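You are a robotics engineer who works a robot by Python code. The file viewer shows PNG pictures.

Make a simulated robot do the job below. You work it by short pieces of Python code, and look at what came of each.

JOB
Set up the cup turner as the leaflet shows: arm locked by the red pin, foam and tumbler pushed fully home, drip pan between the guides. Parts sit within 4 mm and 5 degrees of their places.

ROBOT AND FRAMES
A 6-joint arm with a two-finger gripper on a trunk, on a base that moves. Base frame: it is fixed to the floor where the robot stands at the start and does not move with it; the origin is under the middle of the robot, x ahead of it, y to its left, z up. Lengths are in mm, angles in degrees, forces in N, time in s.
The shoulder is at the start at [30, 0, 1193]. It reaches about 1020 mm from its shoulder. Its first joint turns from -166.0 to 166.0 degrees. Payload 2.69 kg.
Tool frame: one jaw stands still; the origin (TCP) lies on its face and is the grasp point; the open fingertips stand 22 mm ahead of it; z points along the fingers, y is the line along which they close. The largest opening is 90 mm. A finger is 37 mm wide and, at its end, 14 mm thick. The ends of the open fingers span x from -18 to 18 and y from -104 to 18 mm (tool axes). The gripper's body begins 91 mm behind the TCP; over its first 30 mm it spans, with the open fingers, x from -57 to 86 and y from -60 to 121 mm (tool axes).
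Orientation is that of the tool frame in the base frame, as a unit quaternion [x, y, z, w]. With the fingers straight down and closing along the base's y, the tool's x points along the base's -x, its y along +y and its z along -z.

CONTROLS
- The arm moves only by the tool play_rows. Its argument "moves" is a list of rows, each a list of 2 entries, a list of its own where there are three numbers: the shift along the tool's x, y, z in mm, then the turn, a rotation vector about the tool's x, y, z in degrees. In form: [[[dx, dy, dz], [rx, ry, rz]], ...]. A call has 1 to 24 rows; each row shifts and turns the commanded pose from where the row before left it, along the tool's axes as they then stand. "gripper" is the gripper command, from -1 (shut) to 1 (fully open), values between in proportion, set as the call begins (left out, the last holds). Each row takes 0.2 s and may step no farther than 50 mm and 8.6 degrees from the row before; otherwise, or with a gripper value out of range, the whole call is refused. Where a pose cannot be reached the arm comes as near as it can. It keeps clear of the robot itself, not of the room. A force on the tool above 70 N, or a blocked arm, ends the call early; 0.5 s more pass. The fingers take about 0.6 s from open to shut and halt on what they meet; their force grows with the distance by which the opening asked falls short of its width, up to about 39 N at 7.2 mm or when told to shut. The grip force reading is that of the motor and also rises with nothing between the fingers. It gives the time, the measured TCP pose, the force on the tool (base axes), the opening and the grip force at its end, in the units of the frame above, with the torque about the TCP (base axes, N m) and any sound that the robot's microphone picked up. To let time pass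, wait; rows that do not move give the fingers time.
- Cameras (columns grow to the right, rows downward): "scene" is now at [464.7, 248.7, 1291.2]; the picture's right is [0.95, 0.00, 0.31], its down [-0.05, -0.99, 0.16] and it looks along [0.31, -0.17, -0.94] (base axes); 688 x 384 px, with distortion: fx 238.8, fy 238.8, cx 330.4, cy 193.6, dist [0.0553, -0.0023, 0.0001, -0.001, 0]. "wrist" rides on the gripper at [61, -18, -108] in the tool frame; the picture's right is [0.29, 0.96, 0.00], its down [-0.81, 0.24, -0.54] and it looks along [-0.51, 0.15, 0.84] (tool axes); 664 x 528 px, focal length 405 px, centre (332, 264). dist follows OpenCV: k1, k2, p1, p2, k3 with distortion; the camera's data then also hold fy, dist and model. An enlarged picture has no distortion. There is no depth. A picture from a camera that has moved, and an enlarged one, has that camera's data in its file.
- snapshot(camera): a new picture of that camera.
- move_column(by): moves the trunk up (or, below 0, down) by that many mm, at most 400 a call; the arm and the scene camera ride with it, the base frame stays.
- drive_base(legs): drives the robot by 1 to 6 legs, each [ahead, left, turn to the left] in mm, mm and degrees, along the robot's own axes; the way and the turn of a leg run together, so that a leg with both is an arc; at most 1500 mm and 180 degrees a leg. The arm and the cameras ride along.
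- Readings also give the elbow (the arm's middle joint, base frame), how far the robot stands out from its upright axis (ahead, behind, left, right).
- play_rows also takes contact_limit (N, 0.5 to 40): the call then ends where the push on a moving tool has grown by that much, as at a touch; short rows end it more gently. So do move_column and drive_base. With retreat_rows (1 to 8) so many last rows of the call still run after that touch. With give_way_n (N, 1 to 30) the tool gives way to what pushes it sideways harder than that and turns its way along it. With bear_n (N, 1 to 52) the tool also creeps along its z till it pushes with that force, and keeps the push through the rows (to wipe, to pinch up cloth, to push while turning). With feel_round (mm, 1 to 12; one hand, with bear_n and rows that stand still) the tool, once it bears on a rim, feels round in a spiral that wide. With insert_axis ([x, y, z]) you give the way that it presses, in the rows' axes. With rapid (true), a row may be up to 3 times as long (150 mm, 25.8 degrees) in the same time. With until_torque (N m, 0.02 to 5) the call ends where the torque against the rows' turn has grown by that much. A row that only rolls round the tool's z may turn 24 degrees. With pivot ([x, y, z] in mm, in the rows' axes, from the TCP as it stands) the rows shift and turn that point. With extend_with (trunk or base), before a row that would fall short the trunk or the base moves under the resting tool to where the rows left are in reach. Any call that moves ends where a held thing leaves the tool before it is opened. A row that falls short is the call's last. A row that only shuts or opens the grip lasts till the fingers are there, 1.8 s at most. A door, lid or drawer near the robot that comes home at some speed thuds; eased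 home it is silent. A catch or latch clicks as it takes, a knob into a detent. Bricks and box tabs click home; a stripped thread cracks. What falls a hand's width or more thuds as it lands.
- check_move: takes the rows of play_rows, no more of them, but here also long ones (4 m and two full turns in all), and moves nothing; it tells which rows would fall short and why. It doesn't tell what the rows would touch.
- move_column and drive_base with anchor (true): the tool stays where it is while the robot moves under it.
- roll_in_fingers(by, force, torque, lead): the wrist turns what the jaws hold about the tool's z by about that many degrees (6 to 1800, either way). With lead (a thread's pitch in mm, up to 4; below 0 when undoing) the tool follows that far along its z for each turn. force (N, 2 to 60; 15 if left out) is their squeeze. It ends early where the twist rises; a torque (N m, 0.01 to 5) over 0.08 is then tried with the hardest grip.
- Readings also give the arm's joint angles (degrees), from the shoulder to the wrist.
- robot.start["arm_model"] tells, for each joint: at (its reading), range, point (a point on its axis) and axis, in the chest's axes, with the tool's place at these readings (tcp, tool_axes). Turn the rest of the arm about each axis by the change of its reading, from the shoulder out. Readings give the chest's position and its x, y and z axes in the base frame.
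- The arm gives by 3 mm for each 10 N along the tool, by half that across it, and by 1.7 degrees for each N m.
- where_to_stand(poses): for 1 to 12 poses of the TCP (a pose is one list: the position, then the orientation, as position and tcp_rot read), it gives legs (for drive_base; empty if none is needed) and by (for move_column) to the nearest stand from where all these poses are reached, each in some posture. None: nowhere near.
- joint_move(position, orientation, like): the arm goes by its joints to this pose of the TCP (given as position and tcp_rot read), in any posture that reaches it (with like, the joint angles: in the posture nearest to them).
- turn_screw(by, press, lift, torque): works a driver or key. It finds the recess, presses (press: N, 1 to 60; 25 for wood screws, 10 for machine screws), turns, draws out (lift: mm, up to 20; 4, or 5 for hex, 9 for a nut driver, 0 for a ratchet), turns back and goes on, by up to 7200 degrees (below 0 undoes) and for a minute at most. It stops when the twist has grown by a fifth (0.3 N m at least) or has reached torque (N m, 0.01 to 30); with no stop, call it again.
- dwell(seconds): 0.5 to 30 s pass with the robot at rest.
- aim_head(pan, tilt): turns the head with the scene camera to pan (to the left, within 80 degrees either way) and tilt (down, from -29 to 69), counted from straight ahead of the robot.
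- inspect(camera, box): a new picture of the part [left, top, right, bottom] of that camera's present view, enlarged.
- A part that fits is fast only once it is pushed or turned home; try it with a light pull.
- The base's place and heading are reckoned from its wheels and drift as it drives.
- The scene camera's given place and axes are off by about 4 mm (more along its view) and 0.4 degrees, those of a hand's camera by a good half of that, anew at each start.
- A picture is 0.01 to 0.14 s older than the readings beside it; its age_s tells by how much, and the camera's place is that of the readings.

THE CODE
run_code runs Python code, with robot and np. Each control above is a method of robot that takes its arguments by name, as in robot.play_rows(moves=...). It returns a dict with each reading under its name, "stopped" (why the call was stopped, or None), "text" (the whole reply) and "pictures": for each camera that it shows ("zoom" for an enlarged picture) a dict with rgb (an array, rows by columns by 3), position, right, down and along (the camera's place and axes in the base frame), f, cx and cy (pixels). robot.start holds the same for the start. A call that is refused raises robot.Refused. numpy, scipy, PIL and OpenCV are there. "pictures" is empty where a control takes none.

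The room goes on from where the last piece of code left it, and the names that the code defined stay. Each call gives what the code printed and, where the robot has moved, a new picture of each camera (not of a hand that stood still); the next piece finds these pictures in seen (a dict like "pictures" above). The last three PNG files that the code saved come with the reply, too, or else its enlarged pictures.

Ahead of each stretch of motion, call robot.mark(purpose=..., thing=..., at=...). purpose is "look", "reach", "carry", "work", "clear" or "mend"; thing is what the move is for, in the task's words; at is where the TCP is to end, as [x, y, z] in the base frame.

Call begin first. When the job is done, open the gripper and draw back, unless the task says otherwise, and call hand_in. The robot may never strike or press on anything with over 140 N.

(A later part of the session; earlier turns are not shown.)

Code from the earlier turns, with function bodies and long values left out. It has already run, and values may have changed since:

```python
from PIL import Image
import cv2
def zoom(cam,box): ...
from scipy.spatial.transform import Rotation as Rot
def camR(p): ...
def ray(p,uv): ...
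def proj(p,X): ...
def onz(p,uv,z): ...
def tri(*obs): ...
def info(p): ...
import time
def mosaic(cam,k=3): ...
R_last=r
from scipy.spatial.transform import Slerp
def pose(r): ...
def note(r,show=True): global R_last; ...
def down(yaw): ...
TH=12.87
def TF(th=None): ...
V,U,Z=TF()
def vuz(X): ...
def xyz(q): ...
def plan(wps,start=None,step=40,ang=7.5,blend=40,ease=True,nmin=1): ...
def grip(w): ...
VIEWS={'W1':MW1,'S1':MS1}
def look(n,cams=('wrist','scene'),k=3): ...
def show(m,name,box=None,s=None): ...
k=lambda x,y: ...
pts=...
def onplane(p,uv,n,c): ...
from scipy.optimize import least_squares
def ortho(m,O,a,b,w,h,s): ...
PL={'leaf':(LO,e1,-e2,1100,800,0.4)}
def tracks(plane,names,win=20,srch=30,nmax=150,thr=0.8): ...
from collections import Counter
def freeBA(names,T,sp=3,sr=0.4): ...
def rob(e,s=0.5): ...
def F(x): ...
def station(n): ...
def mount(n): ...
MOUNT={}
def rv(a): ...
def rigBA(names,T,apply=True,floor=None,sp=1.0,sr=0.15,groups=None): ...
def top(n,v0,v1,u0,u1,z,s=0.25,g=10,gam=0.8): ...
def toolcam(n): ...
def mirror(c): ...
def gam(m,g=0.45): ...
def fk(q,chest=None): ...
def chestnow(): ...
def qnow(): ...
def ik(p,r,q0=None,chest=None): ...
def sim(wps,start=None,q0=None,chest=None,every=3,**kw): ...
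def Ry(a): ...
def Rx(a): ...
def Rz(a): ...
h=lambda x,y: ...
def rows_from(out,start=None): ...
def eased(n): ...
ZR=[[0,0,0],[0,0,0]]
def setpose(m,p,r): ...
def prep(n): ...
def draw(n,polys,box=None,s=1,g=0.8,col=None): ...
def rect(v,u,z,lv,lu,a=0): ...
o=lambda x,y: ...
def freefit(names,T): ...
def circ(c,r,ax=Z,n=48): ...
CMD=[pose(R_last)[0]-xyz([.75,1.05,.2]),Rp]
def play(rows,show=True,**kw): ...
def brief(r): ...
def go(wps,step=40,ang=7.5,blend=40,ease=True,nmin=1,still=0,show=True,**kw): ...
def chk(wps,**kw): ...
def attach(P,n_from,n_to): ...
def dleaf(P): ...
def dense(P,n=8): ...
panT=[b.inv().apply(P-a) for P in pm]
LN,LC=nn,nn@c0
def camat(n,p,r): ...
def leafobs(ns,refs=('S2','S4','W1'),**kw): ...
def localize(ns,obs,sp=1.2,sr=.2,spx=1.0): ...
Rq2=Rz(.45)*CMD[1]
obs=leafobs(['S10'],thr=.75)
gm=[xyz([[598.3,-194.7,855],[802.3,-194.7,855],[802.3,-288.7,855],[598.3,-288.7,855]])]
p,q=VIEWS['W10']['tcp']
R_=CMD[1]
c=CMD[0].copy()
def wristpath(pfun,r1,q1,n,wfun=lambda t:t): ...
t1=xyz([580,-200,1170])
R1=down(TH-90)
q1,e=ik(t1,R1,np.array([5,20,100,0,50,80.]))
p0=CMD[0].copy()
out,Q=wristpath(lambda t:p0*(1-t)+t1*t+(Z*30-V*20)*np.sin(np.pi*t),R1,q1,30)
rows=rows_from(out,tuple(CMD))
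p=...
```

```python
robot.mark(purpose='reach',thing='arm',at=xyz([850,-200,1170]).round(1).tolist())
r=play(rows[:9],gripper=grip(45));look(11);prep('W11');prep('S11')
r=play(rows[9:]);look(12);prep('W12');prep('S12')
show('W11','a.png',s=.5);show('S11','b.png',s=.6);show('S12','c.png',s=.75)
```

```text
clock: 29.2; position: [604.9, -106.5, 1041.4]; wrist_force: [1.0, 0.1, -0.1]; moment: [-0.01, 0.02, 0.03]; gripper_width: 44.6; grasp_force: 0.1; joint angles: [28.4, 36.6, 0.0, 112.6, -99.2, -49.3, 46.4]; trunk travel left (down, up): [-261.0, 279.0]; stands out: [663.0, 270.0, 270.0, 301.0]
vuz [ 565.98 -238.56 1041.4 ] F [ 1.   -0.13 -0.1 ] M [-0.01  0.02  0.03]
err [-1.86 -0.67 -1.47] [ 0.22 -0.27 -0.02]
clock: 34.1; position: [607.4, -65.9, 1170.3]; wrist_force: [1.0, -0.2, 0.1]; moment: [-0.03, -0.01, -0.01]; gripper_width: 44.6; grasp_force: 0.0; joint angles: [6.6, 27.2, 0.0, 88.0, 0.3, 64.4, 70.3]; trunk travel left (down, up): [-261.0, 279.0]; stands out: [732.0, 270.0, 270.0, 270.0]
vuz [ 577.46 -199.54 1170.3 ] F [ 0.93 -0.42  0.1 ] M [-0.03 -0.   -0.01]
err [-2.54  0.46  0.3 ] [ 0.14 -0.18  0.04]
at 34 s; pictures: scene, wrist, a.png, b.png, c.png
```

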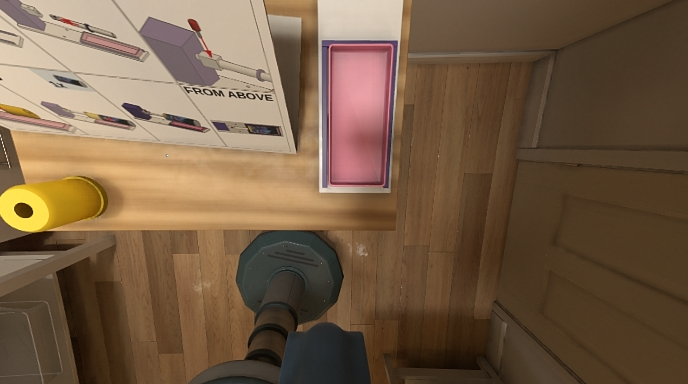

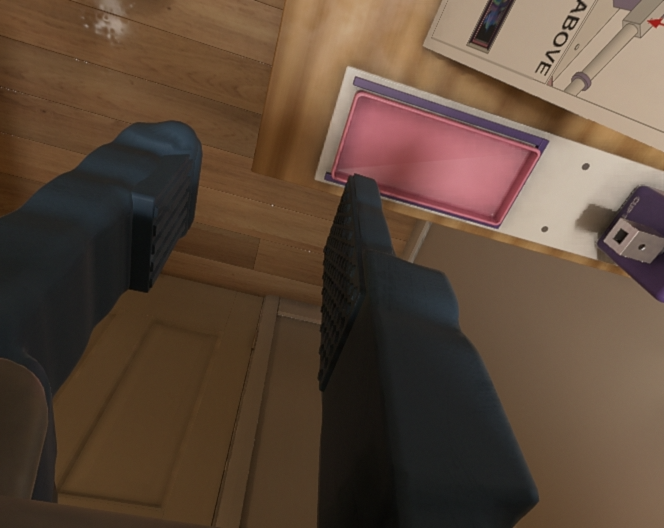

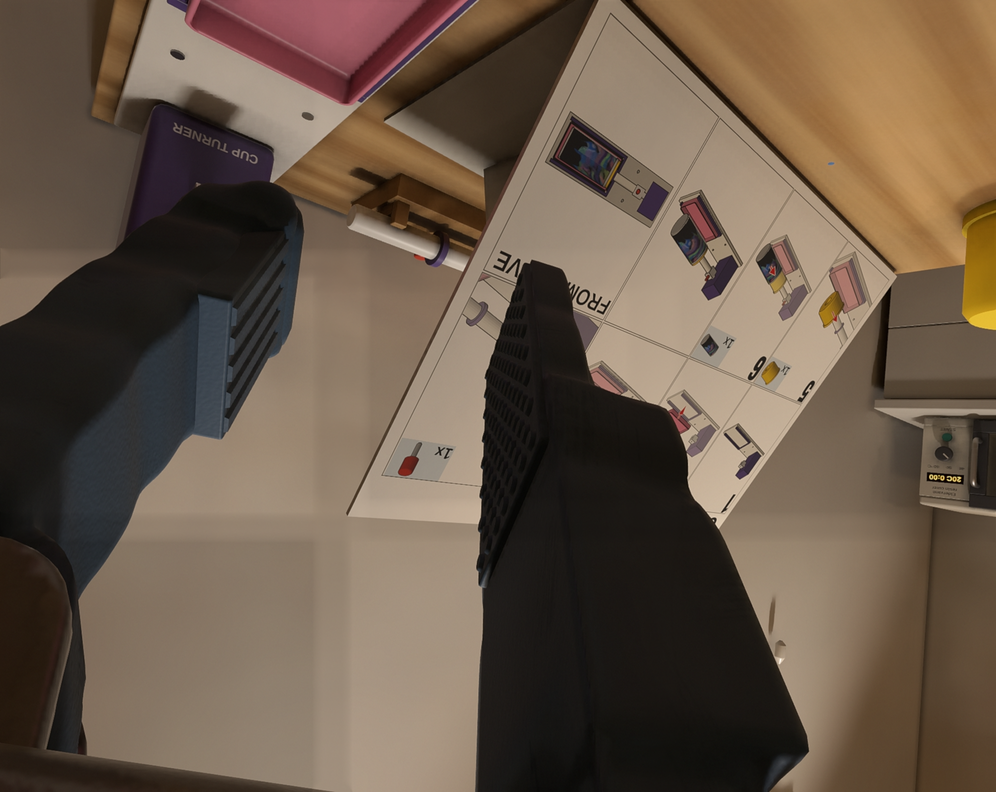

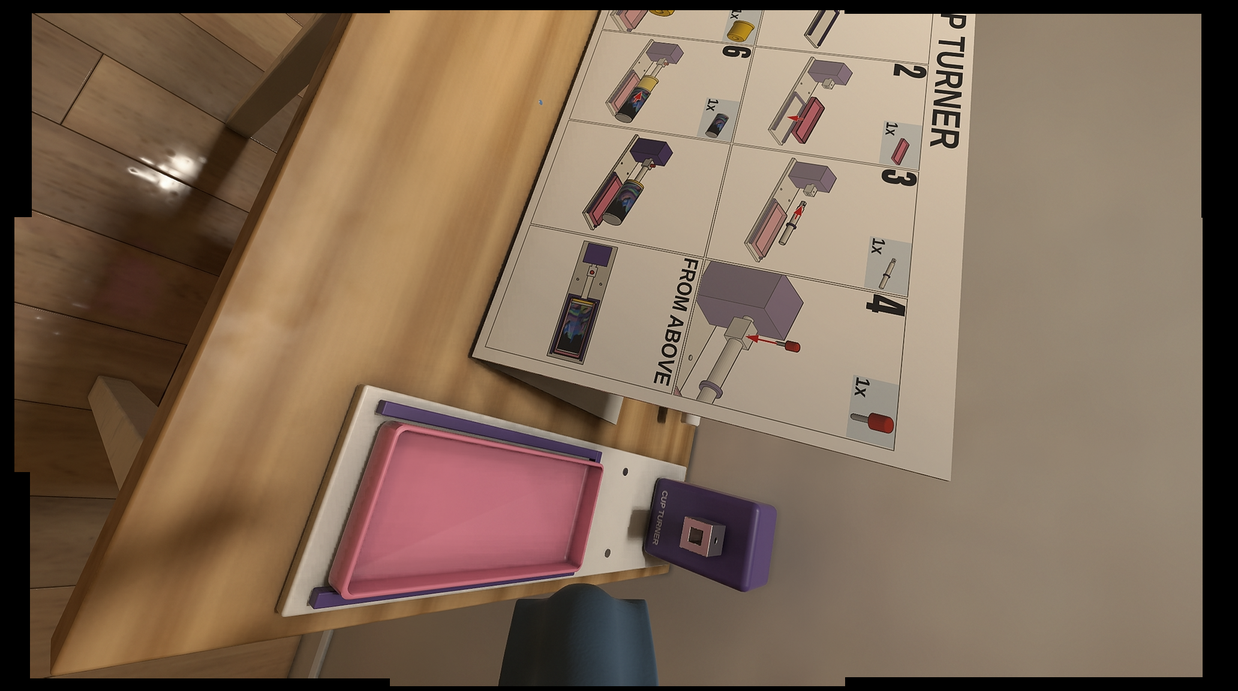

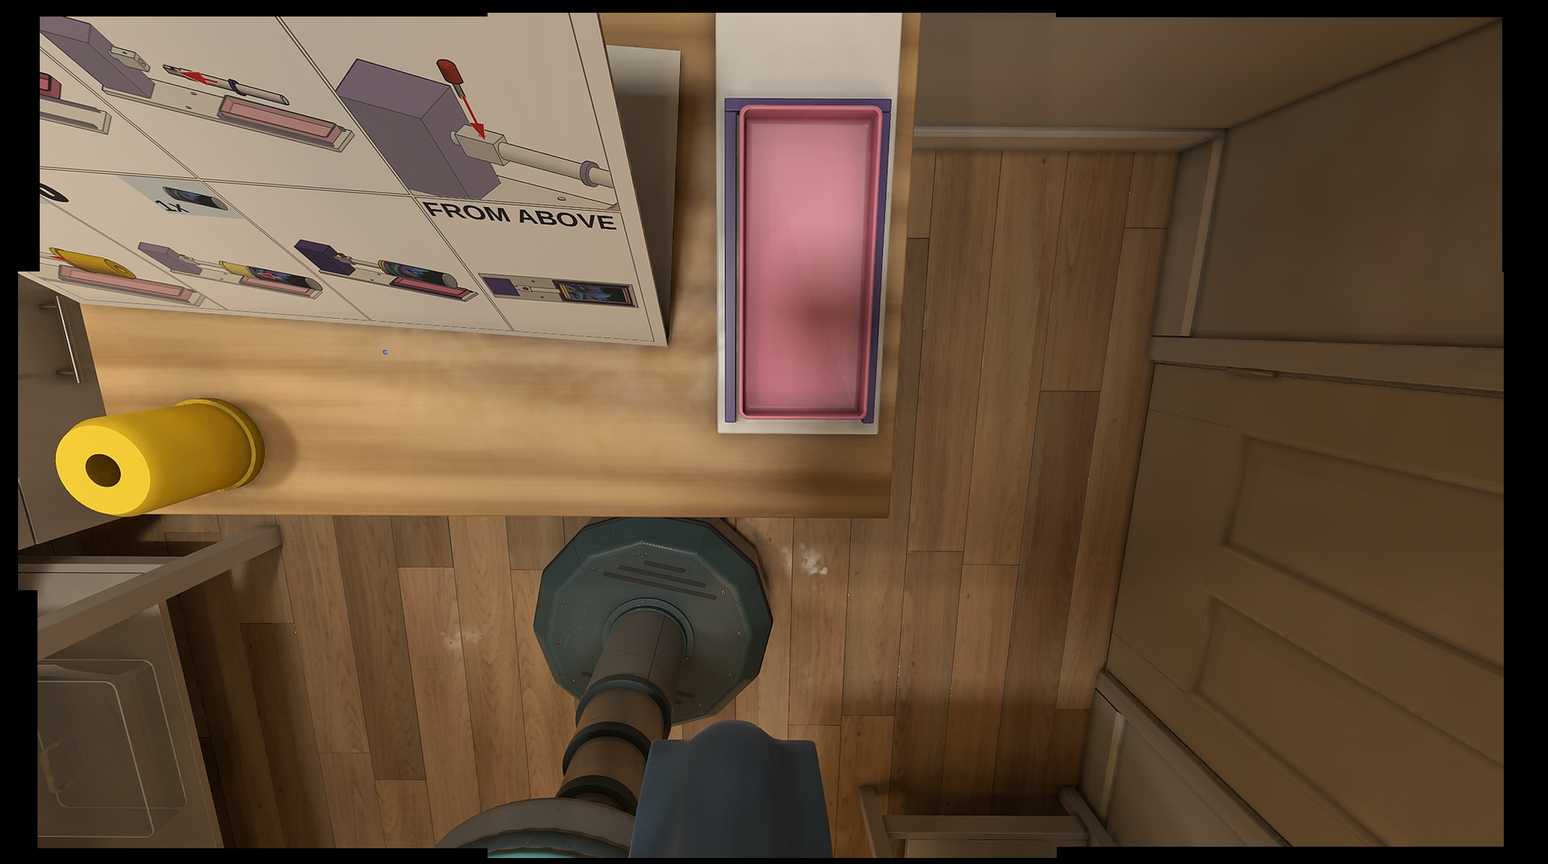

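```python
for i in (5,8,11,12):
    ns=['W%d'%i,'S%d'%i];localize(ns,leafobs(ns,thr=.8),sr=.4)
names=['W1','S1','S2','W3','S3','W4','S4','W5','S5','S8','S9','S10','W11','S11','W12','S12']
TL=tracks(PL['leaf'],['S4','S2','S11','W1','S1','S3','W3','W4','W5','S5','S8','S9','S10','W11','W12','S12'],thr=0.85,srch=12)
TFl=tracks(PL['floor'],['S2','W1','S1','S3','S11','S12','W12','S9','S10'],thr=0.75,srch=15)
def clean(T,plane=None,px=3.,mm=1.5):
    out=[]
    for t in T:
        t=dict(t)
        if plane is not None:
            P={n:onplane(VIEWS[n],q,*plane) for n,q in t.items()};c=np.median(list(P.values()),0)
            t={n:q for n,q in t.items() if np.linalg.norm(proj(VIEWS[n],c)[0]-q)<px}
        else:
            while len(t)>1:
                c=tri(*[(VIEWS[n],q) for n,q in t.items()])[0];e={n:np.linalg.norm(proj(VIEWS[n],c)[0]-q) for n,q in t.items()};w=max(e,key=e.get)
                if e[w]<px: break
                del t[w]
        if len(t)>1: out.append(t)
    return out
TL=clean(TL,(LN,LC),4);TFl=clean(TFl,(Z,0),6);print(len(TL),len(TFl),Counter(n for t in TL for n in t),Counter(n for t in TFl for n in t))
t0=time.time();X,e,pi=rigBA(names,TL+TFl,sr=.3);print(time.time()-t0,np.percentile(X[len(TL):,2],[25,50,75]))
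ci=np.array([n for t in TL+TFl for n in t]);print({n:round(float(np.median(np.linalg.norm(e[ci==n],axis=1))),2) for n in names})
```

```text
147 obs px [ 1.44 17.67] corr [ 0.27  0.7  -0.07] [ 0.04  0.17 -0.23]
188 obs px [ 1.31 13.01] corr [-0.91  0.34 -1.54] [ 0.07  0.37 -0.06]
332 obs px [1.3  2.21] corr [ 1.54 -0.96  1.4 ] [0.24 0.56 0.05]
163 obs px [0.61 6.55] corr [ 2.33 -1.16 -0.65] [-0.01  0.74  0.09]
267 76 Counter({'S11': 203, 'S2': 186, 'S9': 186, 'S10': 184, 'W11': 159, 'S1': 153, 'S12': 135, 'S8': 131, 'W1': 125, 'S5': 91, 'S4': 81, 'W5': 68, 'W4': 60, 'S3': 25, 'W3': 21}) Counter({'S9': 59, 'S10': 57, 'S2': 34, 'S1': 30, 'S12': 21, 'W1': 12, 'S3': 10, 'W12': 1, 'S11': 1})
px [0.22 0.48 1.14]
st W1 [-0.09 -0.21  0.6  -0.03 -0.11  0.15]
st W3 [ 0.03  0.57  0.19 -0.01 -0.11 -0.3 ]
st W4 [ 0.59 -0.23  0.49 -0.1   0.03 -0.07]
st W5 [ 0.31 -0.28  0.02 -0.02  0.02 -0.02]
st S8 [-0.59 -0.4  -1.89 -0.1   0.03  0.01]
st S9 [-0.44  0.81 -0.38  0.03  0.18 -0.2 ]
st S10 [ 0.11  0.98 -0.32  0.19  0.02  0.12]
st W11 [-0.28 -0.77  1.03  0.01 -0.13  0.06]
st W12 [ 0.37 -0.46  0.25 -0.01  0.01  0.13]
mt W [ 0.78 -0.37  0.86 -0.1  -0.1  -0.06] [  60.17  -18.41 -107.97]
mt S-30_-25 [-2.96 -2.48  1.11 -0.17  0.14 -0.19] [-38.85 148.72 -99.87]
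mt S0_12 [-1.99 -2.91 -0.46 -0.06  0.13 -0.28] [ -2.06  92.6  -69.02]
2.4699740409851074 [-3.58 -1.76 -0.55]
{'W1': 0.53, 'S1': 0.12, 'S2': 0.37, 'W3': 0.71, 'S3': 2.03, 'W4': 0.3, 'S4': 0.24, 'W5': 0.29, 'S5': 0.56, 'S8': 0.18, 'S9': 0.12, 'S10': 0.14, 'W11': 0.25, 'S11': 0.23, 'W12': 2.79, 'S12': 0.16}
at 34 s; pictures: none, as the robot has not moved
```

```python
def rigBA(names,T,sp=.8,sr=0.15,show=True):
    rp,ci,pi,T=freeBA(names,T)
    sts=list(dict.fromkeys(station(n) for n in names));mts=list(dict.fromkeys(mount(n) for n in names))
    si=[sts.index(station(n)) for n in names];mi=[mts.index(mount(n)) for n in names]
    first=[names[si.index(i)] for i in range(len(sts))]
    SP=np.array(sts);SR=Rot.concatenate([pose(VIEWS[n]['read'])[1] for n in first]);MP=[];MR=[]
    for j in range(len(mts)):
        ii=[i for i in range(len(names)) if mi[i]==j]
        MP.append(np.mean([SR[si[i]].inv().apply(VIEWS[names[i]]['raw'][0]-SP[si[i]]) for i in ii],0));MR.append(Rot.concatenate([SR[si[i]].inv()*VIEWS[names[i]]['raw'][1] for i in ii]).mean())
    MP=np.array(MP);MR=Rot.concatenate(MR);ns=len(sts);nm=len(mts)
    g=[VIEWS[n].get('grp',0) for n in first];gs=sorted(set(g));gi=np.array([gs.index(a) for a in g]);ng=len(gs)-1
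    hs=[i for i,n in enumerate(names) if n[0]=='S'];N=6*(ns+nm+ng)
    def un(x):
        a=x[:6*ns].reshape(-1,6);b=x[6*ns:6*(ns+nm)].reshape(-1,6);c=np.r_[x[6*(ns+nm):N].reshape(-1,6),np.zeros((1,6))]
        hd=np.zeros((len(names),3));hd[hs,:2]=x[N:].reshape(-1,2);H=rv(hd);hp=np.array([0,91,-163.])
        G=rv(c[gi,3:]);sp_=G.apply(SP+a[:,:3]-[700,0,900])+[700,0,900]+c[gi,:3];sr_=G*rv(a[:,3:])*SR;mp=MP+b[:,:3];mr=MR*rv(b[:,3:])
        return a,b,c,sp_,sr_,mp,mr,sp_[si]+sr_[si].apply(H.apply(mp[mi]-hp)+hp),sr_[si]*H*mr[mi]
    sm=np.array([[1.5]*3+[.2]*3 if m=='W' else [3]*3+[.4]*3 for m in mts])
    def F(x,w):
        a,b,c,_,_,_,_,Ps,Rs=un(x);e,X=rp(Ps,Rs.as_matrix())
        return np.r_[(e*w).ravel(),(a[:,:3]/sp).ravel(),(a[:,3:]/sr).ravel(),(b/sm).ravel(),(c/[15,15,.5,.05,.05,1.5]).ravel(),x[N:]/.05]
    x=np.zeros(N+2*len(hs))
    for sc in (30,8,3,1,.5,.4,.4,.4):
        e,X=rp(un(x)[-2],un(x)[-1].as_matrix());w=1/np.sqrt(sc**2+(e**2).sum(1,keepdims=True))
        f0=F(x,w);J=np.array([(F(x+1e-3*d,w)-f0)/1e-3 for d in np.eye(len(x))]).T;x=x-np.linalg.lstsq(J,f0,rcond=None)[0]
    a,b,c,sp_,sr_,mp,mr,Ps,Rs=un(x);e,X=rp(Ps,Rs.as_matrix());en=np.linalg.norm(e,axis=1)
    print('px',np.percentile(en,[50,80,95]),{n:round(float(np.median(en[ci==i])),2) for i,n in enumerate(names) if (ci==i).any()})
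    if show:
        for i in range(ns): print('st',first[i],a[i])
        for j in range(nm): print('mt',mts[j],b[j],mp[j])
        print('head',x[N:])
    if ng: print('groups',c)
    for j in range(nm): MOUNT[mts[j]]=(mp[j],mr[j])
    for i,n in enumerate(names): setpose(VIEWS[n],Ps[i],Rs[i]);VIEWS[n]['tcp']=(sp_[si[i]],sr_[si[i]])
    return X,e,pi
X,e,pi=rigBA(names,TL+TFl);print(np.percentile(X[len(TL):,2],[25,50,75]))
def refit_leaf(XL):
    global LN,LC
    nn=LN;c0=XL.mean(0)
    for th in (6,2,1,.6):
        m_=np.abs((XL-c0)@nn)<th;c0=XL[m_].mean(0);nn=np.linalg.svd(XL[m_]-c0)[2][2]
    print('leaf',m_.sum(),len(XL),((XL[m_]-c0)@nn).std())
    nn=nn*np.sign(nn[2]);e1=np.cross(nn,Z);e1/=np.linalg.norm(e1);e1*=np.sign(-e1[1]);e2=np.cross(nn,e1);O_=PL['leaf'][0];O_=O_-nn*((O_-c0)@nn)
    PL['leaf']=(O_,e1,-e2,1100,800,0.4);LN,LC=nn,nn@c0
refit_leaf(X[:len(TL)])
for n,o_ in pts.items():
    Y,e_=tri(*[(VIEWS[a],b) for a,b in o_.items()]);print(n,vuz(Y),e_)
print('skirting',vuz(onz(VIEWS['S12'],k(1000,150),0)),vuz(onz(VIEWS['S12'],k(1000,128),90)))
show(np.hstack([top(n,570,820,-315,-165,866.5,0.28) for n in ('S11','S12','W12')]),'c.png')
```

```text
px [0.12 0.24 0.47] {'W1': 0.16, 'S1': 0.11, 'S2': 0.12, 'W3': 0.26, 'S3': 0.2, 'W4': 0.12, 'S4': 0.14, 'W5': 0.12, 'S5': 0.18, 'S8': 0.14, 'S9': 0.09, 'S10': 0.1, 'W11': 0.15, 'S11': 0.11, 'W12': 0.04, 'S12': 0.12}
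st W1 [ 0.05 -0.19  0.61  0.04 -0.06  0.08]
st W3 [ 0.8   0.31  0.59 -0.05 -0.12  0.04]
st W4 [ 0.49 -0.05  0.12 -0.04  0.03 -0.09]
st W5 [ 0.33 -0.33 -0.31  0.01 -0.01 -0.04]
st S8 [-0.45 -0.42 -1.73 -0.04  0.03  0.01]
st S9 [-0.72  0.77 -0.23 -0.05  0.19 -0.22]
st S10 [-0.11  0.92 -0.2   0.1   0.02  0.1 ]
st W11 [-0.59 -0.76  0.77  0.02 -0.05  0.05]
st W12 [ 0.21 -0.25  0.36  0.11 -0.02  0.1 ]
mt W [ 0.1  -0.33  0.83 -0.11 -0.12 -0.08] [  59.5   -18.37 -108.  ]
mt S-30_-25 [-2.4  -2.48  0.89 -0.18  0.18 -0.26] [ -38.3   148.72 -100.09]
mt S0_12 [-1.9  -2.82 -0.44 -0.11  0.23 -0.29] [ -1.96  92.7  -68.99]
head [ 0.   -0.   -0.    0.05 -0.    0.16  0.04 -0.09 -0.02 -0.06  0.    0.02
 -0.   -0.   -0.01 -0.01 -0.   -0.06 -0.   -0.01]
[-2.23 -0.92  0.22]
leaf 265 267 0.04992440050325751
frameBR [ 656.71 -137.24  850.  ] [0.16, 0.3, 0.78, 0.34]
frame2 [662.45 -37.3  850.95] [0.63, 0.5, 0.86, 0.13]
bead [646.29  63.89 839.06] [0.19, 0.19]
screwR [ 868.67 -281.03  849.7 ] [0.12, 0.12]
leafBR [ 653.33 -146.08  843.12] [0.47, 0.52, 0.49, 0.47]
tabNR [ 518.77 -313.78  840.11] [0.38, 0.38]
tabNL [517.57 281.26 838.82] [0.41, 0.41]
guideLin [ 597.69 -194.04  858.26] [0.03, 0.03]
guideRin [ 629.52 -336.78  784.3 ] [0.65, 0.65]
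skirting [1031.08 -740.68   -0.  ] [1044.28 -697.35   90.  ]
at 34 s; pictures: c.png
```

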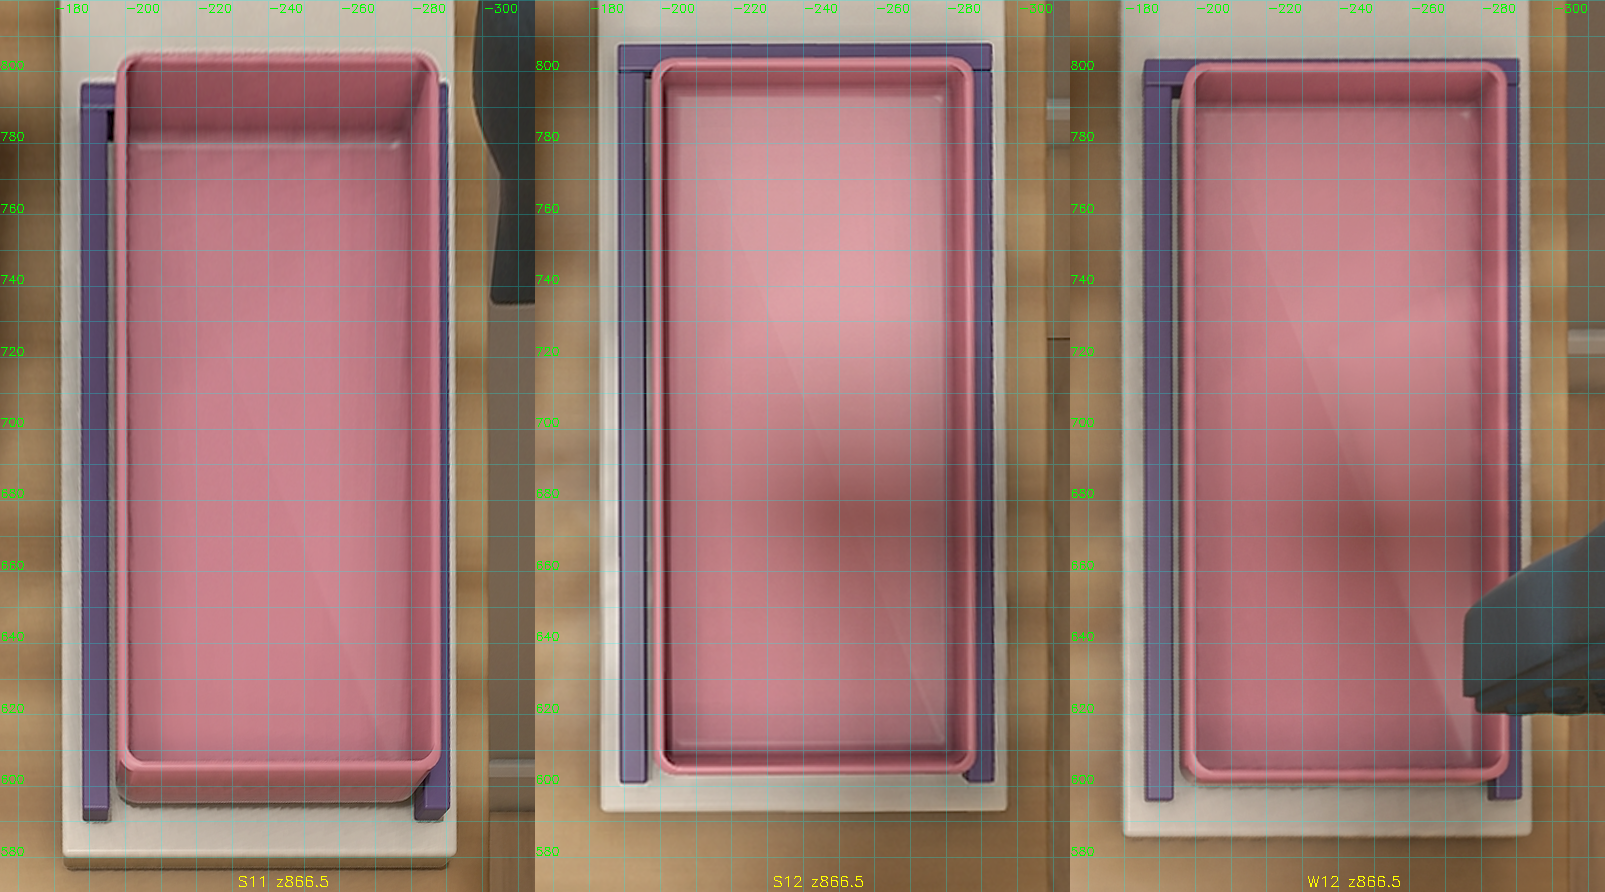

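```python
d=V*268
r=note(robot.drive_base(legs=[[round(d[0]),round(d[1]),0]]))
CMD[:]=list(pose(r));GRP=1
def look(n,cams=('wrist','scene'),k=3):
    for c in cams:
        m,_=mosaic(c,k); m['read']={a:v for a,v in R_last.items() if a!='pictures'};m['grp']=GRP;nm=c[0].upper()+str(n);VIEWS[nm]=m;prep(nm)
look(13);show('S13','a.png',s=.8);print(vuz(CMD[0]))
```

```text
clock: 36.4
position: [875.4, -3.1, 1169.6]
tcp_rot: [0.622, 0.783, 0.002, -0.001]
wrist_force: [-0.1, -0.3, -0.5]
moment: [-0.01, 0.05, 0.02]
gripper_width: 44.6
grasp_force: 0.1
joint angles: [6.7, 27.4, 0.0, 87.8, 0.4, 64.5, 70.2]
elbow: [517.8, 36.7, 1536.4]
trunk travel left (down, up): [-261.0, 279.0]
robot x, y, heading: [265.6, 64.5, -0.1]
stands out: [734.0, 270.0, 270.0, 270.0]
chest position: [271.5, 61.9, 1191.7]
chest axes: [[1.0, 0.0012, -0.0035], [-0.0012, 1.0, 0.0003], [0.0035, -0.0003, 1.0]]
head pan, tilt: [0.0, 12.0]
[ 852.72 -198.01 1169.6 ]
at 36 s; pictures: scene, wrist, a.png
```

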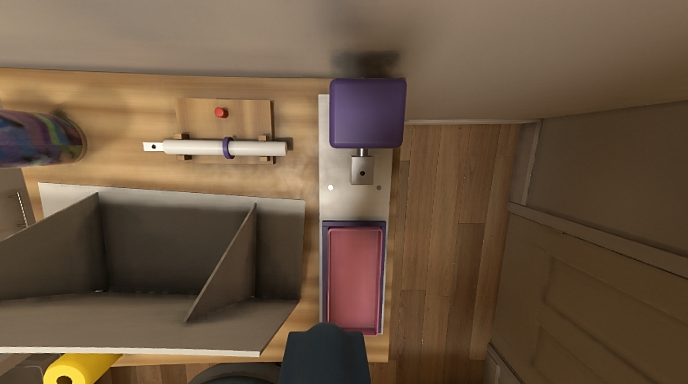

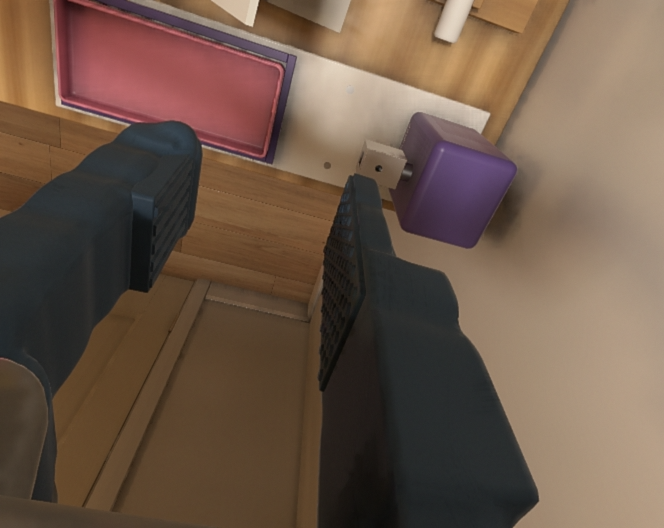

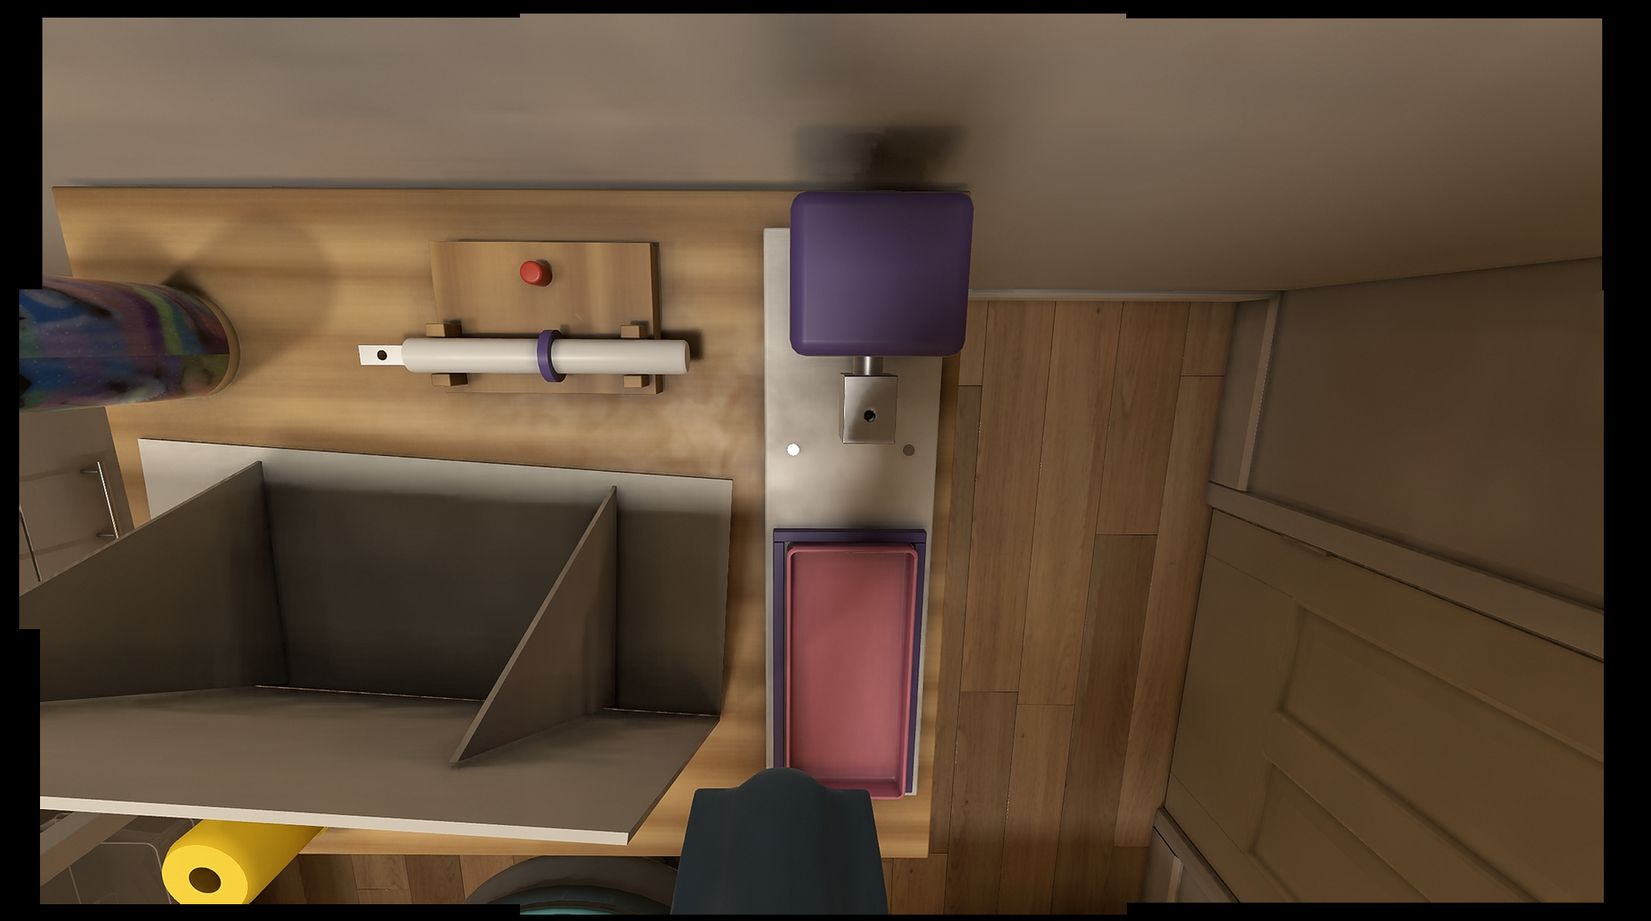

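```python
def crops(items,r=40,s=4,cols=5,g=.7):
    tiles=[]
    for lab,n,q in items:
        x0,y0=int(round(q[0]))-r,int(round(q[1]))-r
        im=np.array(Image.fromarray(VIEWS[n]['rgb']).crop((x0,y0,x0+2*r,y0+2*r)).resize((2*r*s,2*r*s),Image.BICUBIC));im=(255*(im/255.)**g).astype(np.uint8)
        c=((np.array(q)-[x0,y0]+.5)*s-.5).round().astype(int)
        for d in ((1,0),(-1,0),(0,1),(0,-1)): cv2.line(im,tuple((c+np.array(d)*3).tolist()),tuple((c+np.array(d)*9).tolist()),(0,255,0),1)
        cv2.putText(im,'%s %s %.1f,%.1f'%(lab,n,q[0],q[1]),(2,11),0,.38,(255,255,0),1);tiles.append(im)
    while len(tiles)%cols: tiles.append(tiles[0]*0)
    return np.vstack([np.hstack(tiles[i:i+cols]) for i in range(0,len(tiles),cols)])
def blob(n,q,r=14):
    im=VIEWS[n]['rgb'].astype(float).mean(2)
    for _ in range(2):
        x,y=int(round(q[0])),int(round(q[1]));P=cv2.resize(im[y-r:y+r+1,x-r:x+r+1],None,fx=4,fy=4,interpolation=cv2.INTER_CUBIC)
        bg=np.median(np.r_[P[0],P[-1],P[:,0],P[:,-1]]);c=P.shape[0]//2;fg=np.median(P[c-6:c+7,c-6:c+7])
        m=((P-bg)/(fg-bg)>.5).astype(np.uint8);_,l=cv2.connectedComponents(m);m=l==l[c,c];yy,xx=np.nonzero(m);q=((xx.mean()+.5)/4-.5+x-r,(yy.mean()+.5)/4-.5+y-r)
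    return np.array(q)
sc=lambda s:(lambda x,y:np.array([(x+.5)/s-.5,(y+.5)/s-.5]))
k8,k6,k5,k3=sc(.8),sc(.6),sc(.5),sc(1/3)
MP_={'scrL':{'S13':k8(793,450),'W12':k3(585,167),'S11':k6(625,471),'W11':k5(308,116)},
'scrR':{'S13':k8(908.5,450),'W13':k3(327,165.5),'W12':k3(544.5,229),'S11':k6(607,553),'W11':k5(177,54),'W1':(327,1024)},
'hole':{'S13':k8(869,415),'W13':k3(378.5,168),'W12':k3(642,246),'W1':(338,1214)},
'foam':{'S13':k8(204,879),'S12':k(103,470),'W1':(1395.5,628),'S2':k(866,187.5)}}
for a in MP_:
    for n in MP_[a]: MP_[a][n]=blob(n,MP_[a][n],{'foam':36,'hole':12}.get(a,18))
show(crops([(a,n,q) for a in MP_ for n,q in MP_[a].items()],r=32,s=4,cols=6),'a.png')
for a in MP_:
    Y,e_=tri(*[(VIEWS[n],q) for n,q in MP_[a].items() if '13' not in n]);print(a,vuz(Y),e_,[vuz(onz(VIEWS[n],q,Y[2])) for n,q in MP_[a].items() if '13' in n])
```

```text
scrL [ 867.2  -201.12  849.68] [0.71, 0.33, 0.45] [array([ 872.76, -200.  ,  849.68])]
scrR [ 867.88 -280.93  849.52] [0.78, 0.09, 0.29, 0.7] [array([ 873.28, -279.79,  849.52]), array([ 871.38, -278.76,  849.52])]
hole [ 900.29 -239.57  942.66] [0.47, 0.47] [array([ 908.63, -239.17,  942.66]), array([ 905.23, -237.76,  942.66])]
foam [575.16 202.13 913.7 ] [0.07, 0.22, 0.18] [array([579.45, 201.86, 913.7 ])]
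at 36 s; pictures: a.png
```

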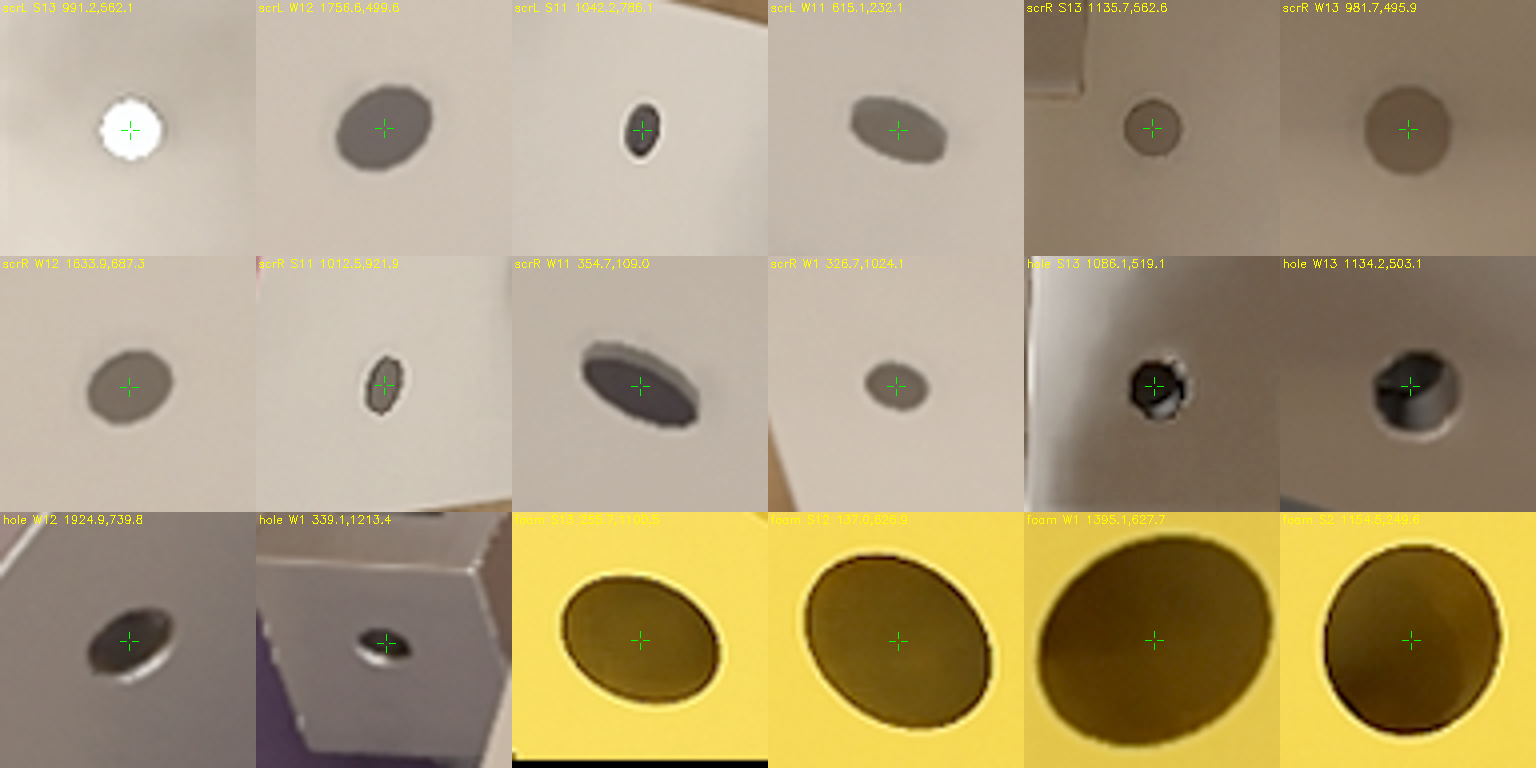

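```python
MP_['hole']={'S13':(1087,520),'W13':(1135.8,505.3),'W12':(1925.3,740.8),'W1':(338.5,1214.2)}
MP_['stand']={'S13':k8(732,480),'S12':k(680,51),'W11':k5(385,121),'W13':k3(340,32),'W3':k(523,1017)}
MP_['tabNR']={'S13':k8(928,857),'S12':k(889,517),'W12':k3(252,172),'W1':(45,323)}
MP_['gFL']={'S13':k8(773.5,528.5),'S12':k(725,99),'W12':k3(549.5,141),'W13':k3(296.5,55.5)}
MP_['gFR']={'S13':k8(926,529.5),'S12':k(891,99.5),'W12':k3(498,227),'W13':k3(272.5,164)}
show(crops([(a,n,q) for a in ('stand','tabNR','gFL','gFR') for n,q in MP_[a].items()],r=16,s=8,cols=6),'a.png')
show(crops([('h',n,q) for n,q in [('S13',(1087,510)),('W13',(1150,490)),('W12',(1900,720)),('W1',(345,1195)),('S11',(1170,895))]],r=85,s=3,cols=3),'b.png')
```

```text
at 36 s; pictures: a.png, b.png
```

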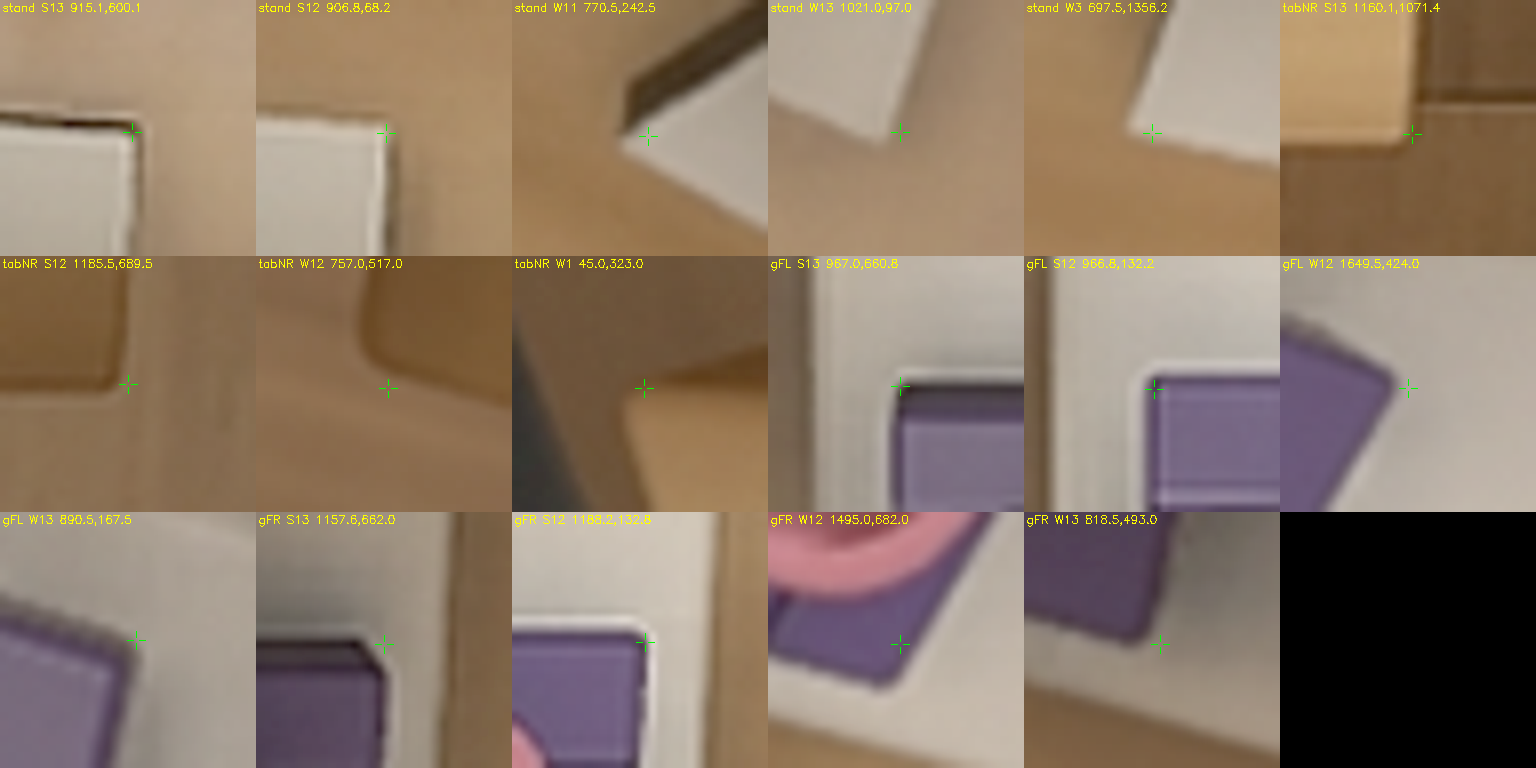

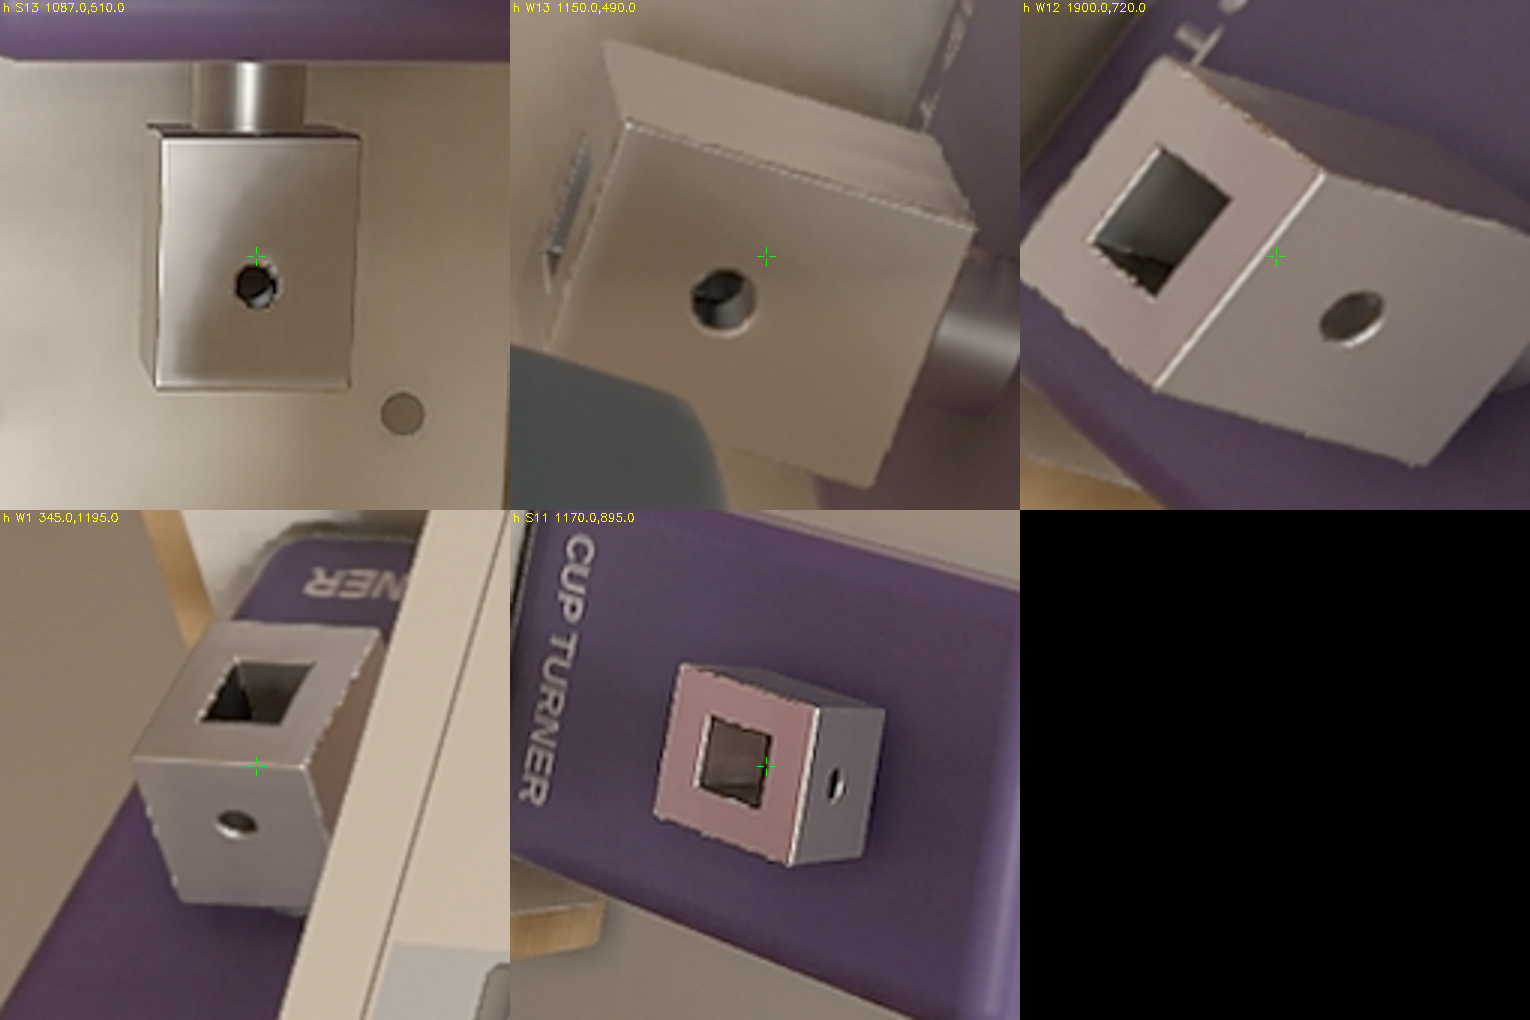

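```python
def uncrop(items,r,s,cols):
    def f(x,y):
        i=int(y//(2*r*s))*cols+int(x//(2*r*s));_,n,q=items[i]
        return n,np.array([int(round(q[0]))-r+((x%(2*r*s))+.5)/s-.5,int(round(q[1]))-r+((y%(2*r*s))+.5)/s-.5])
    return f
u1=uncrop([(a,n,q) for a in ('stand','tabNR','gFL','gFR') for n,q in MP_[a].items()],16,8,6)
u2=uncrop([('h',n,q) for n,q in [('S13',(1087,510)),('W13',(1150,490)),('W12',(1900,720)),('W1',(345,1195)),('S11',(1170,895))]],85,3,3)
MP_['stand']=dict(u1(*q) for q in [(135,131),(388,123),(618,146),(886,150),(1126,131)])
MP_['tabNR']=dict(u1(*q) for q in [(1411,145),(121,391),(354,359),(618,387)])
MP_['gFL']=dict(u1(*q) for q in [(896,416),(1147,375),(1399,380),(126,667)])
MP_['gFR']=dict(u1(*q) for q in [(386,667),(648,633),(895,690),(1141,649)])
MP_['sTL']=dict(u2(*q) for q in [(157,388),(628,123),(1325,175),(304,766),(817,709)])
MP_['sTR']=dict(u2(*q) for q in [(351,389),(1154,390),(133,758),(791,865)])
MP_['sBL']=dict(u2(*q) for q in [(140,353),(603,39),(1165,55),(378,628),(682,663)])
MP_['sBR']=dict(u2(*q) for q in [(212,621),(655,815)])
MP_['sRL']=dict(u2(*q) for q in [(161,137),(977,229),(885,710)])
MP_['sRR']=dict(u2(*q) for q in [(360,138),(872,488),(1424,467),(180,901),(861,856)])
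MP_['qTL']=dict(u2(*q) for q in [(1232,200),(283,725),(773,731)])
MP_['qTR']=dict(u2(*q) for q in [(1155,299),(198,722),(760,809)])
MP_['qBL']=dict(u2(*q) for q in [(1160,146),(318,661),(707,712)])
MP_['qBR']=dict(u2(*q) for q in [(1087,242),(235,658),(694,789)])
names+=['W13','S13']
X,e,pi=rigBA(names,TL+TFl+list(MP_.values()),show=False)
TF2=clean(tracks(PL['floor'],['S13','W13','S12','W12','S3'],thr=0.75,srch=8),(Z,0),4);print(Counter(n for t in TF2 for n in t))
X,e,pi=rigBA(names,TL+TFl+TF2+list(MP_.values()));refit_leaf(X[:len(TL)])
def mp3(show=True):
    global M3
    M3={}
    for a in MP_:
        if len(MP_[a])<2: continue
        Y,e_=tri(*[(VIEWS[n],q) for n,q in MP_[a].items()]);M3[a]=Y
        if show: print(a,vuz(Y),e_)
mp3()
print('rod end',tri((VIEWS['S13'],k8(686,357.5)),(VIEWS['W11'],k5(353,218))))
print('pin top',tri((VIEWS['S13'],k8(530.5,272)),(VIEWS['W11'],k5(420,258))))
```

```text
px [0.13 0.26 0.52] {'W1': 0.18, 'S1': 0.1, 'S2': 0.13, 'W3': 0.23, 'S3': 0.19, 'W4': 0.12, 'S4': 0.15, 'W5': 0.13, 'S5': 0.18, 'S8': 0.14, 'S9': 0.09, 'S10': 0.1, 'W11': 0.16, 'S11': 0.11, 'W12': 0.45, 'S12': 0.13, 'W13': 0.17, 'S13': 0.26}
groups [[ 3.52  2.2  -0.27 -0.    0.03  0.04]
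 [ 0.    0.    0.    0.    0.    0.  ]]
Counter({'S13': 9, 'S3': 9, 'S12': 8, 'W13': 1, 'W12': 1})
px [0.13 0.26 0.53] {'W1': 0.18, 'S1': 0.1, 'S2': 0.13, 'W3': 0.25, 'S3': 0.19, 'W4': 0.12, 'S4': 0.15, 'W5': 0.14, 'S5': 0.18, 'S8': 0.14, 'S9': 0.1, 'S10': 0.1, 'W11': 0.16, 'S11': 0.11, 'W12': 0.4, 'S12': 0.14, 'W13': 0.22, 'S13': 0.24}
st W1 [ 0.26 -0.33  0.64  0.01 -0.01  0.09]
st W3 [ 0.81  0.23  0.44 -0.06 -0.09  0.08]
st W4 [ 0.37 -0.12  0.08 -0.07  0.05 -0.13]
st W5 [ 0.23 -0.42 -0.3  -0.01  0.01 -0.07]
st S8 [-0.5  -0.38 -1.7  -0.03  0.04  0.01]
st S9 [-0.84  0.98 -0.32 -0.02  0.21 -0.22]
st S10 [-0.24  1.14 -0.3   0.13  0.05  0.1 ]
st W11 [-0.54 -0.79  0.61  0.   -0.04  0.02]
st W12 [ 0.47 -0.31  0.03  0.08 -0.08  0.11]
st W13 [-0.01 -0.    0.82 -0.02 -0.1  -0.  ]
mt W [-0.38 -0.21  0.97 -0.12 -0.11 -0.08] [  59.49  -18.19 -107.96]
mt S-30_-25 [-2.35 -2.43  0.87 -0.15  0.19 -0.23] [ -38.25  148.77 -100.1 ]
mt S0_12 [-1.87 -2.74 -0.34 -0.11  0.21 -0.29] [ -1.9   92.76 -68.98]
head [ 0.   -0.   -0.04  0.04 -0.04  0.13  0.   -0.11 -0.05 -0.08  0.    0.02
 -0.01 -0.01 -0.02 -0.02 -0.04 -0.07  0.1   0.04  0.09  0.06]
groups [[ 3.11  1.75 -0.32  0.    0.02  0.13]
 [ 0.    0.    0.    0.    0.    0.  ]]
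leaf 265 267 0.05084065165157681
scrL [ 872.13 -199.54  848.2 ] [0.08, 0.05, 0.14, 0.07]
scrR [ 872.58 -279.66  848.13] [0.13, 0.06, 0.11, 0.1, 0.19, 0.2]
hole [ 907.53 -239.6   939.7 ] [0.08, 0.11, 0.13, 0.17]
foam [577.79 203.25 913.48] [0.72, 0.17, 0.37, 0.3]
stand [ 848.15 -156.4   840.82] [0.24, 0.12, 0.37, 0.09, 0.36]
tabNR [ 522.72 -315.95  837.12] [0.37, 0.55, 0.34, 0.25]
gFL [ 814.69 -186.18  855.  ] [0.07, 0.18, 0.14, 0.01]
gFR [ 815.34 -293.83  854.86] [0.12, 0.18, 0.15, 0.21]
sTL [ 892.98 -226.09  939.39] [0.11, 0.05, 0.15, 0.13, 0.14]
sTR [ 893.2  -253.4   939.33] [0.31, 0.06, 0.39, 0.08]
sBL [ 893.02 -225.88  911.58] [0.52, 0.41, 0.3, 0.38, 0.28]
sBR [ 893.26 -253.47  911.75] [0.18, 0.18]
sRL [ 928.1  -225.86  939.38] [0.1, 0.07, 0.03]
sRR [ 928.24 -253.2   939.42] [0.07, 0.13, 0.06, 0.22, 0.12]
qTL [ 892.72 -232.73  931.99] [0.54, 0.09, 0.49]
qTR [ 892.94 -246.1   931.97] [0.07, 0.14, 0.07]
qBL [ 893.48 -233.2   918.4 ] [0.36, 0.05, 0.35]
qBR [ 893.7  -246.56  918.4 ] [0.33, 0.11, 0.27]
rod end (array([940.95,  79.53, 879.49]), [0.82, 0.82])
pin top (array([969.28, 182.52, 873.2 ]), [0.14, 0.14])
at 36 s; pictures: none, as the robot has not moved
```

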